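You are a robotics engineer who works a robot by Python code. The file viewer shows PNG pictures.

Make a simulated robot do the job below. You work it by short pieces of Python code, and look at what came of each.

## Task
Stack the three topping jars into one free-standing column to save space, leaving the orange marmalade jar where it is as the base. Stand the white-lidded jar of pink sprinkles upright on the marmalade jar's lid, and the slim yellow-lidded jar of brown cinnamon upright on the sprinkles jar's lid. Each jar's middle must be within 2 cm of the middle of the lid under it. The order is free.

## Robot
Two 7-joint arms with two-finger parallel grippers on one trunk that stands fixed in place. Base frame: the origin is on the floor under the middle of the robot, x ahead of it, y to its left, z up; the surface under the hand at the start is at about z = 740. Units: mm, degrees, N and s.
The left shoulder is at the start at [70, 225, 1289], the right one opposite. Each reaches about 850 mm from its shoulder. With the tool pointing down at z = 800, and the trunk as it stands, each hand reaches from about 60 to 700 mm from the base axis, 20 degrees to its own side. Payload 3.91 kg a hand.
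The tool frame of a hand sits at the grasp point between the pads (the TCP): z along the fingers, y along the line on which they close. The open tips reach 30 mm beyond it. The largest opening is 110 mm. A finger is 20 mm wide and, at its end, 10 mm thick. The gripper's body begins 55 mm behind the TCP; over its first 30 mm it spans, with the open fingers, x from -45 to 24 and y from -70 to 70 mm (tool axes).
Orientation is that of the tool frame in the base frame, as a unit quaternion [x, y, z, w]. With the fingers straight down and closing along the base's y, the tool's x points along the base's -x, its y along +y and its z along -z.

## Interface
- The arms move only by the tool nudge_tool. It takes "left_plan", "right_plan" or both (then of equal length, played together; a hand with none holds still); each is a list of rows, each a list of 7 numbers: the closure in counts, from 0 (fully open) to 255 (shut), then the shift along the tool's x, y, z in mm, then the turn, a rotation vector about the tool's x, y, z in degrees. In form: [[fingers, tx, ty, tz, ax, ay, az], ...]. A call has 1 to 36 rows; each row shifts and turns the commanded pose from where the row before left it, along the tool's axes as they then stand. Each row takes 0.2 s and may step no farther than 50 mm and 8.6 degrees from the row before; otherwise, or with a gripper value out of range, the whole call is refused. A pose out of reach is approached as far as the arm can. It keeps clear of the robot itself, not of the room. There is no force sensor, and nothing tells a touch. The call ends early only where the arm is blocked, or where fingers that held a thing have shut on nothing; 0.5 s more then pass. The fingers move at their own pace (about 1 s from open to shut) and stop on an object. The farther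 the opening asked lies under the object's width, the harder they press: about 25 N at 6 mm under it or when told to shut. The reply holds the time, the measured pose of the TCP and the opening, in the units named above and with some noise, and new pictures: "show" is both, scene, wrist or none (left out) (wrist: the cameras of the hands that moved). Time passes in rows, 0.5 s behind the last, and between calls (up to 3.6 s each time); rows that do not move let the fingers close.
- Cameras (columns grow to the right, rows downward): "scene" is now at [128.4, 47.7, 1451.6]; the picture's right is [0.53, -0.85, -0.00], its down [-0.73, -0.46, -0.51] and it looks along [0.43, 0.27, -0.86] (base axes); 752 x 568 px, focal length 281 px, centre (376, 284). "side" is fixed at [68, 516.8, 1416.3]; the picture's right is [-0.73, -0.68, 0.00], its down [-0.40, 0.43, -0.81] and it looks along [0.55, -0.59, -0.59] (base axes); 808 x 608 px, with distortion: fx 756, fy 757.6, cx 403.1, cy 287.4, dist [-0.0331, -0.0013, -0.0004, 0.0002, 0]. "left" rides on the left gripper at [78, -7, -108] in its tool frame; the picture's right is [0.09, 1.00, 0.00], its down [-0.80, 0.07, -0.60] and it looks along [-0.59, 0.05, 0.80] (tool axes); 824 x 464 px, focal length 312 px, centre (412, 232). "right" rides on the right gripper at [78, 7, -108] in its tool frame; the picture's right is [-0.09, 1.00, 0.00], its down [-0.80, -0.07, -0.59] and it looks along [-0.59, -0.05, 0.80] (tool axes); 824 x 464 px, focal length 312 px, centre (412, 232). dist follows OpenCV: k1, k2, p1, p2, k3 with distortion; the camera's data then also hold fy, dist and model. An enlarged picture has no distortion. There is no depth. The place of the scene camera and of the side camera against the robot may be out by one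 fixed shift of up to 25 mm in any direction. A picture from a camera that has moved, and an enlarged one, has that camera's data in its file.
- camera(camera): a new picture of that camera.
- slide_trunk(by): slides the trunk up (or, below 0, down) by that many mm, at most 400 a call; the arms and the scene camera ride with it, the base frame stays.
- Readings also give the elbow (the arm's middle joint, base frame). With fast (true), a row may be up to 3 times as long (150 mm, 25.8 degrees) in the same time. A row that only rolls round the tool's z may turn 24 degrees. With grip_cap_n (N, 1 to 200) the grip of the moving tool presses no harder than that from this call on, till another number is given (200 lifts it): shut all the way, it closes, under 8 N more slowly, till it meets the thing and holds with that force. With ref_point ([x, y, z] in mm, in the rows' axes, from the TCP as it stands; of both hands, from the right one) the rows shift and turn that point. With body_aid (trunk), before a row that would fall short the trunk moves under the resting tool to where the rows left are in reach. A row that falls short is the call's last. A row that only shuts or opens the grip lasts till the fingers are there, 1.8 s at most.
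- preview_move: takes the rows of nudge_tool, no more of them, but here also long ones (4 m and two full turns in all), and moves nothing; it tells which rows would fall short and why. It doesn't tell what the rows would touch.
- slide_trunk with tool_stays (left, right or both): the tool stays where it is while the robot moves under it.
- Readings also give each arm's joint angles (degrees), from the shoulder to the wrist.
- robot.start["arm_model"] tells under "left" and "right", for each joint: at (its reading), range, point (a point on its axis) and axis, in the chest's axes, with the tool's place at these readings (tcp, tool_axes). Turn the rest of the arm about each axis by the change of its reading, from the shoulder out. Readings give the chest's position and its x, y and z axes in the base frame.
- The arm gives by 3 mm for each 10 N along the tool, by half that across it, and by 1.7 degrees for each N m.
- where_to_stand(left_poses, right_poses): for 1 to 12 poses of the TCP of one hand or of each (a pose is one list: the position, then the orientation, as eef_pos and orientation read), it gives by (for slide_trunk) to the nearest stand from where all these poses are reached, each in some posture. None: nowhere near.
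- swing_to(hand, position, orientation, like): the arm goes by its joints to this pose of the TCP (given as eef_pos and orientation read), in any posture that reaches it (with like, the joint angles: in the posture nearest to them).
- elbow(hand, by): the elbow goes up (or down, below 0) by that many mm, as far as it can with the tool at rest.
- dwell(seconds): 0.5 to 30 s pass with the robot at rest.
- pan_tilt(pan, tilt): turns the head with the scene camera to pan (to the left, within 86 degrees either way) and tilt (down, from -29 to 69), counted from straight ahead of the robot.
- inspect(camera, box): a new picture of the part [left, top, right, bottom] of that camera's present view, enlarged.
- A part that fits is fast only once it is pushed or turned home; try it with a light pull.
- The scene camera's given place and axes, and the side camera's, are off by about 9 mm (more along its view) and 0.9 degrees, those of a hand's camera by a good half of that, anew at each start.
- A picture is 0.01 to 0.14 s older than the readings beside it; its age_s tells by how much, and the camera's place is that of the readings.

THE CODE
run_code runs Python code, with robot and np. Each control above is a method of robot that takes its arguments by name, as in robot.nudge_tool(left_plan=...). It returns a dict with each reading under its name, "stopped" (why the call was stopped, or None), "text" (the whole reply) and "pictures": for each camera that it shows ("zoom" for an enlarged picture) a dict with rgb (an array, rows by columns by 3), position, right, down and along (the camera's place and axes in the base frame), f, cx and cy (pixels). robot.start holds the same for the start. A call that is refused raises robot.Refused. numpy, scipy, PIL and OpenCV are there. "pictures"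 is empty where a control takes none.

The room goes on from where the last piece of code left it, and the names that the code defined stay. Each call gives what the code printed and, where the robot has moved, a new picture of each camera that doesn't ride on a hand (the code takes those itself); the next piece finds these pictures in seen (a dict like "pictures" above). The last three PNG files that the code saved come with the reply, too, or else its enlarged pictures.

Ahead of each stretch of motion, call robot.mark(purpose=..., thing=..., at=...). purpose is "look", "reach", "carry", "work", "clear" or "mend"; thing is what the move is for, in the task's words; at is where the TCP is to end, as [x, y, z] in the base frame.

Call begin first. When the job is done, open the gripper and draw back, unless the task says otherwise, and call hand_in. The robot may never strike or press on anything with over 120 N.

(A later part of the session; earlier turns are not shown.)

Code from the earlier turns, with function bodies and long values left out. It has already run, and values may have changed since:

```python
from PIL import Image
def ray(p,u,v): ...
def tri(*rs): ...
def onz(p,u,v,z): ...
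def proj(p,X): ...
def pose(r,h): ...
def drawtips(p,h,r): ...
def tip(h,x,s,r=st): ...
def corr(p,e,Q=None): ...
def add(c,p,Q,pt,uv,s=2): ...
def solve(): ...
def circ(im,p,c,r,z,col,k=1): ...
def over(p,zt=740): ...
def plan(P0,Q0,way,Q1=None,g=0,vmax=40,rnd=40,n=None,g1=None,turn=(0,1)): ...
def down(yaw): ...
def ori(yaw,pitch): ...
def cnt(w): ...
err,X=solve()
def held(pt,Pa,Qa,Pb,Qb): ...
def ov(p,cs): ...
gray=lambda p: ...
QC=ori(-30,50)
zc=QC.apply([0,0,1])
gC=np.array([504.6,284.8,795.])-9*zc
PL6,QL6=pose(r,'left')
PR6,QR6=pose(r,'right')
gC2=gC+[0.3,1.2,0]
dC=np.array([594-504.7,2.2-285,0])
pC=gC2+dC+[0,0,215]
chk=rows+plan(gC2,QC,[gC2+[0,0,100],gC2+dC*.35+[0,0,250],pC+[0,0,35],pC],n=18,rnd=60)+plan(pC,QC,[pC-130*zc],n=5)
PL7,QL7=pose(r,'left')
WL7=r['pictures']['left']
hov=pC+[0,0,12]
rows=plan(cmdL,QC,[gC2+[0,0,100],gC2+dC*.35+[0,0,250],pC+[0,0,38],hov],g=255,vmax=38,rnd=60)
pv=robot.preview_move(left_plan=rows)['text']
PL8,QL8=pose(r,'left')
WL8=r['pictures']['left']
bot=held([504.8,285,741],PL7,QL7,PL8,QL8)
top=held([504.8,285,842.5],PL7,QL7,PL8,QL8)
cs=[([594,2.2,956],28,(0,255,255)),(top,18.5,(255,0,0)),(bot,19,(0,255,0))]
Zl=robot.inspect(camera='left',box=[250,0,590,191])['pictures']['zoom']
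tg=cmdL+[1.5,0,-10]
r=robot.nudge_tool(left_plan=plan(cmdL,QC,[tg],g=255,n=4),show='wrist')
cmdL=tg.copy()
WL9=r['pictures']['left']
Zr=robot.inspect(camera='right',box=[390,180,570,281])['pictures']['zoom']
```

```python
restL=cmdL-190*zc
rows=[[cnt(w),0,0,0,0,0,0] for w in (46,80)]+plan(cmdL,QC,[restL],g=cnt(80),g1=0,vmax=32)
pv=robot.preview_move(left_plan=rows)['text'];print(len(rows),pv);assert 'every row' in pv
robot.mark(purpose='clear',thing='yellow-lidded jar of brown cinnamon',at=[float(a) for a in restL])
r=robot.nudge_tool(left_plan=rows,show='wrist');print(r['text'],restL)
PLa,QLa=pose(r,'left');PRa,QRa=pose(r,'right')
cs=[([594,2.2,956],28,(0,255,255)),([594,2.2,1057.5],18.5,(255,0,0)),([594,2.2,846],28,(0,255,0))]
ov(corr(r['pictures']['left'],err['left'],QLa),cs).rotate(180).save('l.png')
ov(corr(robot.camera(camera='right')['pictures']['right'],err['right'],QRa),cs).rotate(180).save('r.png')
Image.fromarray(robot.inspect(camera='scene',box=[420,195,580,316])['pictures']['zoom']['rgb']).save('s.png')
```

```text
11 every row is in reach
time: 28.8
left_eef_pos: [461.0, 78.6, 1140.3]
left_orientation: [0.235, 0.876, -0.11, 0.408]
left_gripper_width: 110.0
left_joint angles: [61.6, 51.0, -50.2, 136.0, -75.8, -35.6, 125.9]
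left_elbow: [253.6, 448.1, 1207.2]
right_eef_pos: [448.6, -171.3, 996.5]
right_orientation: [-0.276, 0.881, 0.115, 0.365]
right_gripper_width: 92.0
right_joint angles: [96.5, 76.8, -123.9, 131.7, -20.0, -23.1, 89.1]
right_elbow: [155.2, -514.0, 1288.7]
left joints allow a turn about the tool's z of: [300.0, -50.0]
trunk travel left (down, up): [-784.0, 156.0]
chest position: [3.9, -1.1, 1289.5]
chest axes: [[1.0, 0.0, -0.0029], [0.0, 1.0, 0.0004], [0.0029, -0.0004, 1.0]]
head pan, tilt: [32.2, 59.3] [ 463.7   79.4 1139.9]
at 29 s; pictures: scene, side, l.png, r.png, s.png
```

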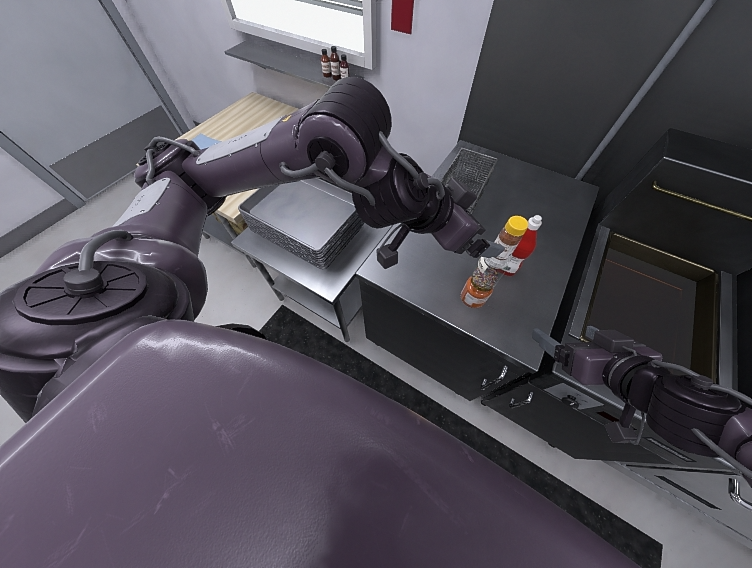

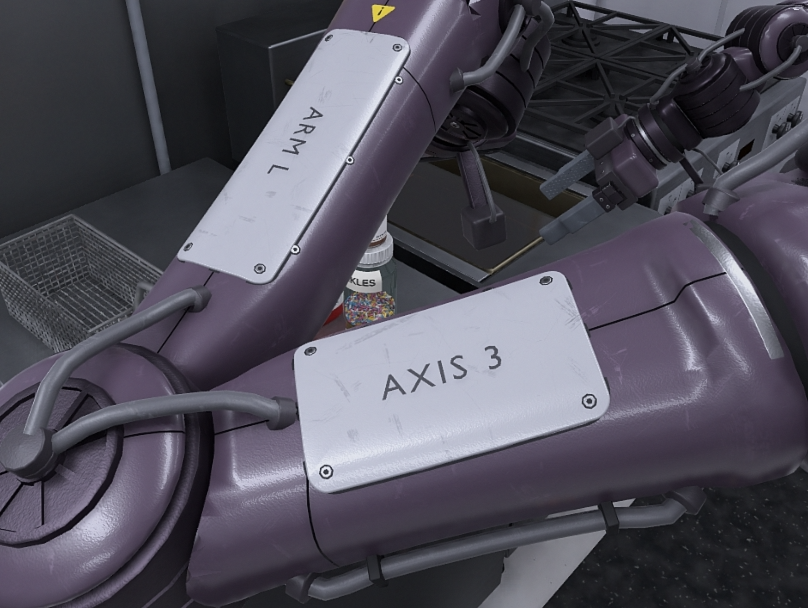

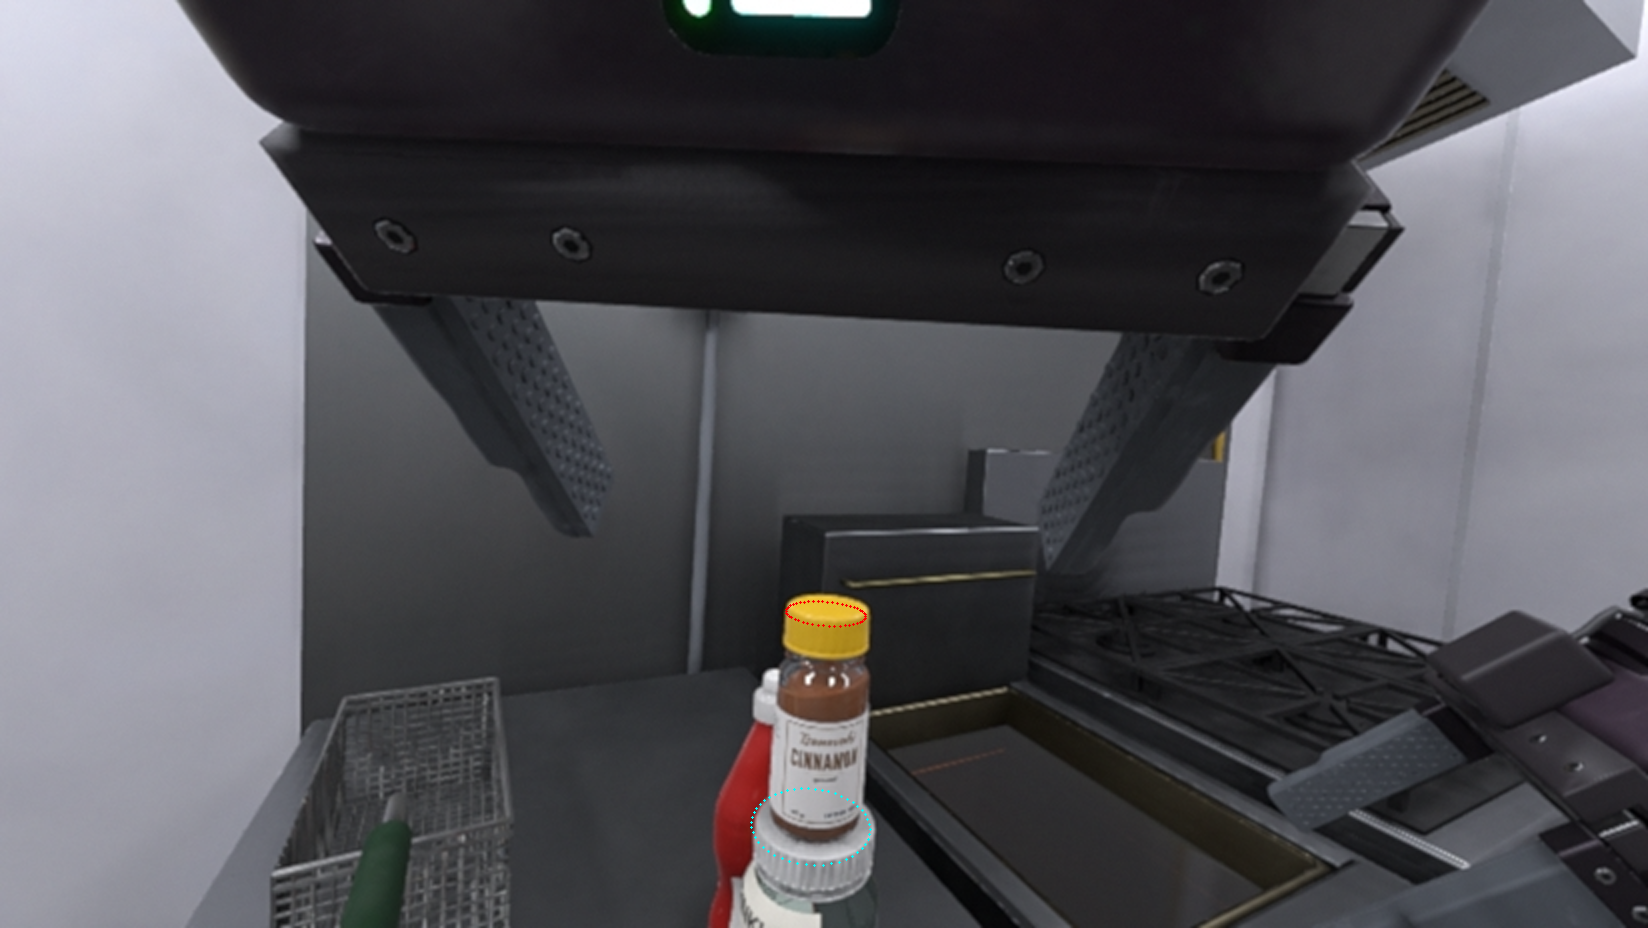

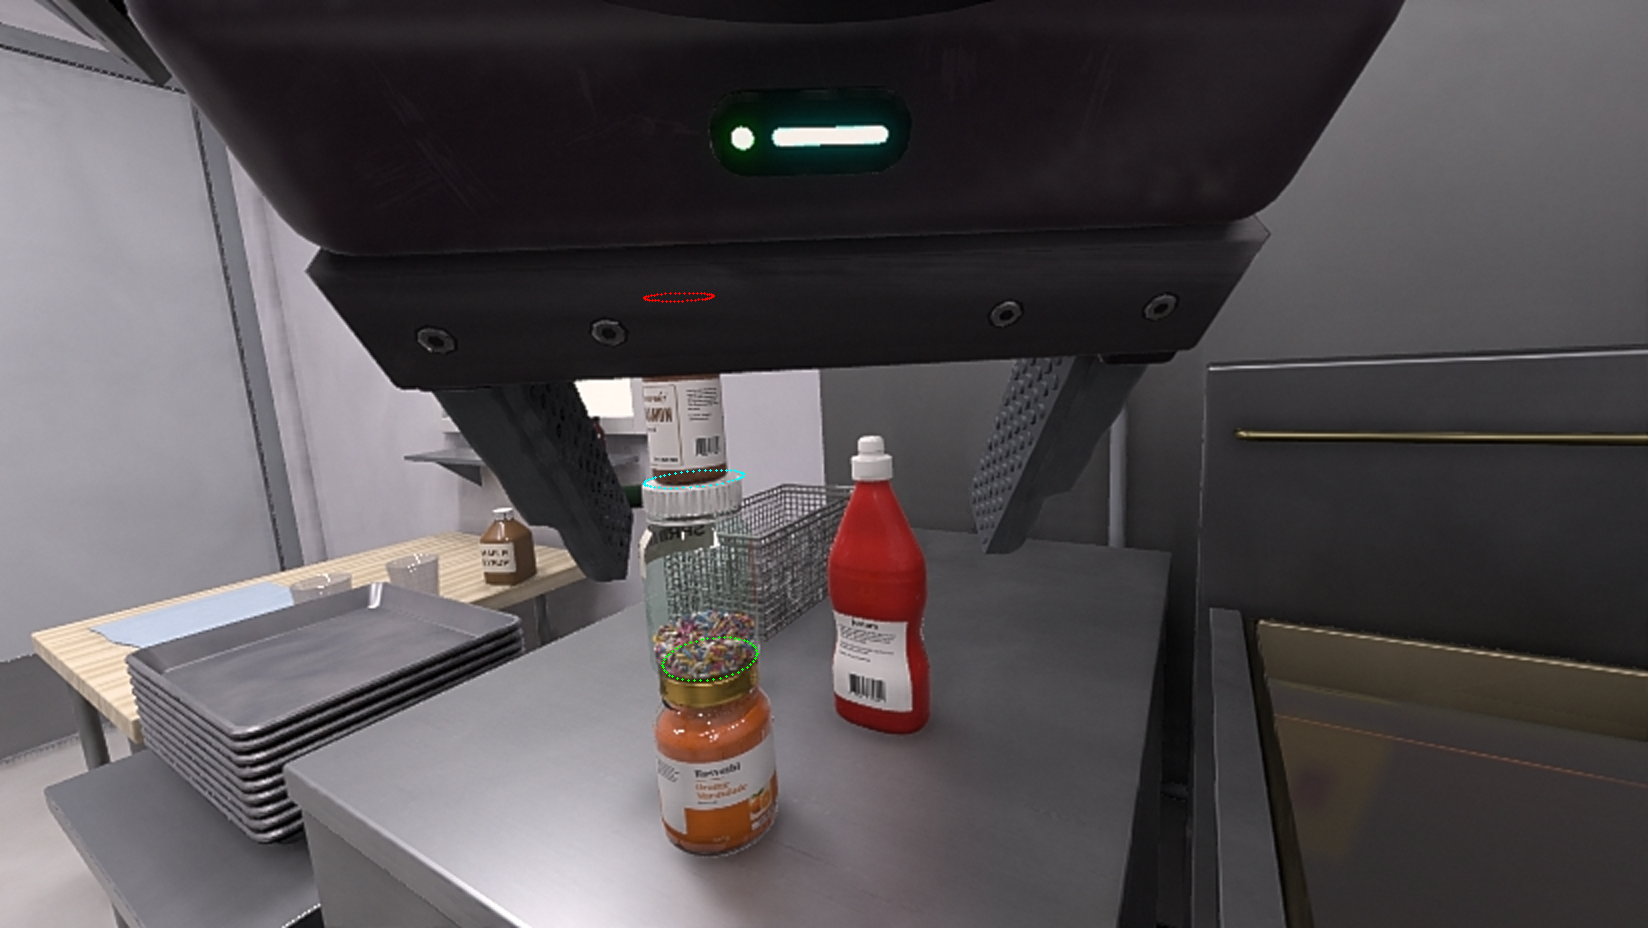

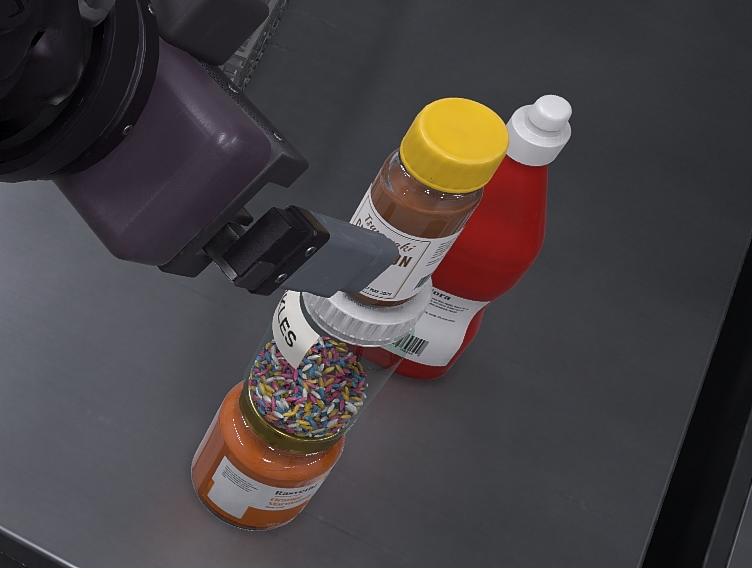

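Request:
hand_in()

```text
Handed in.
```

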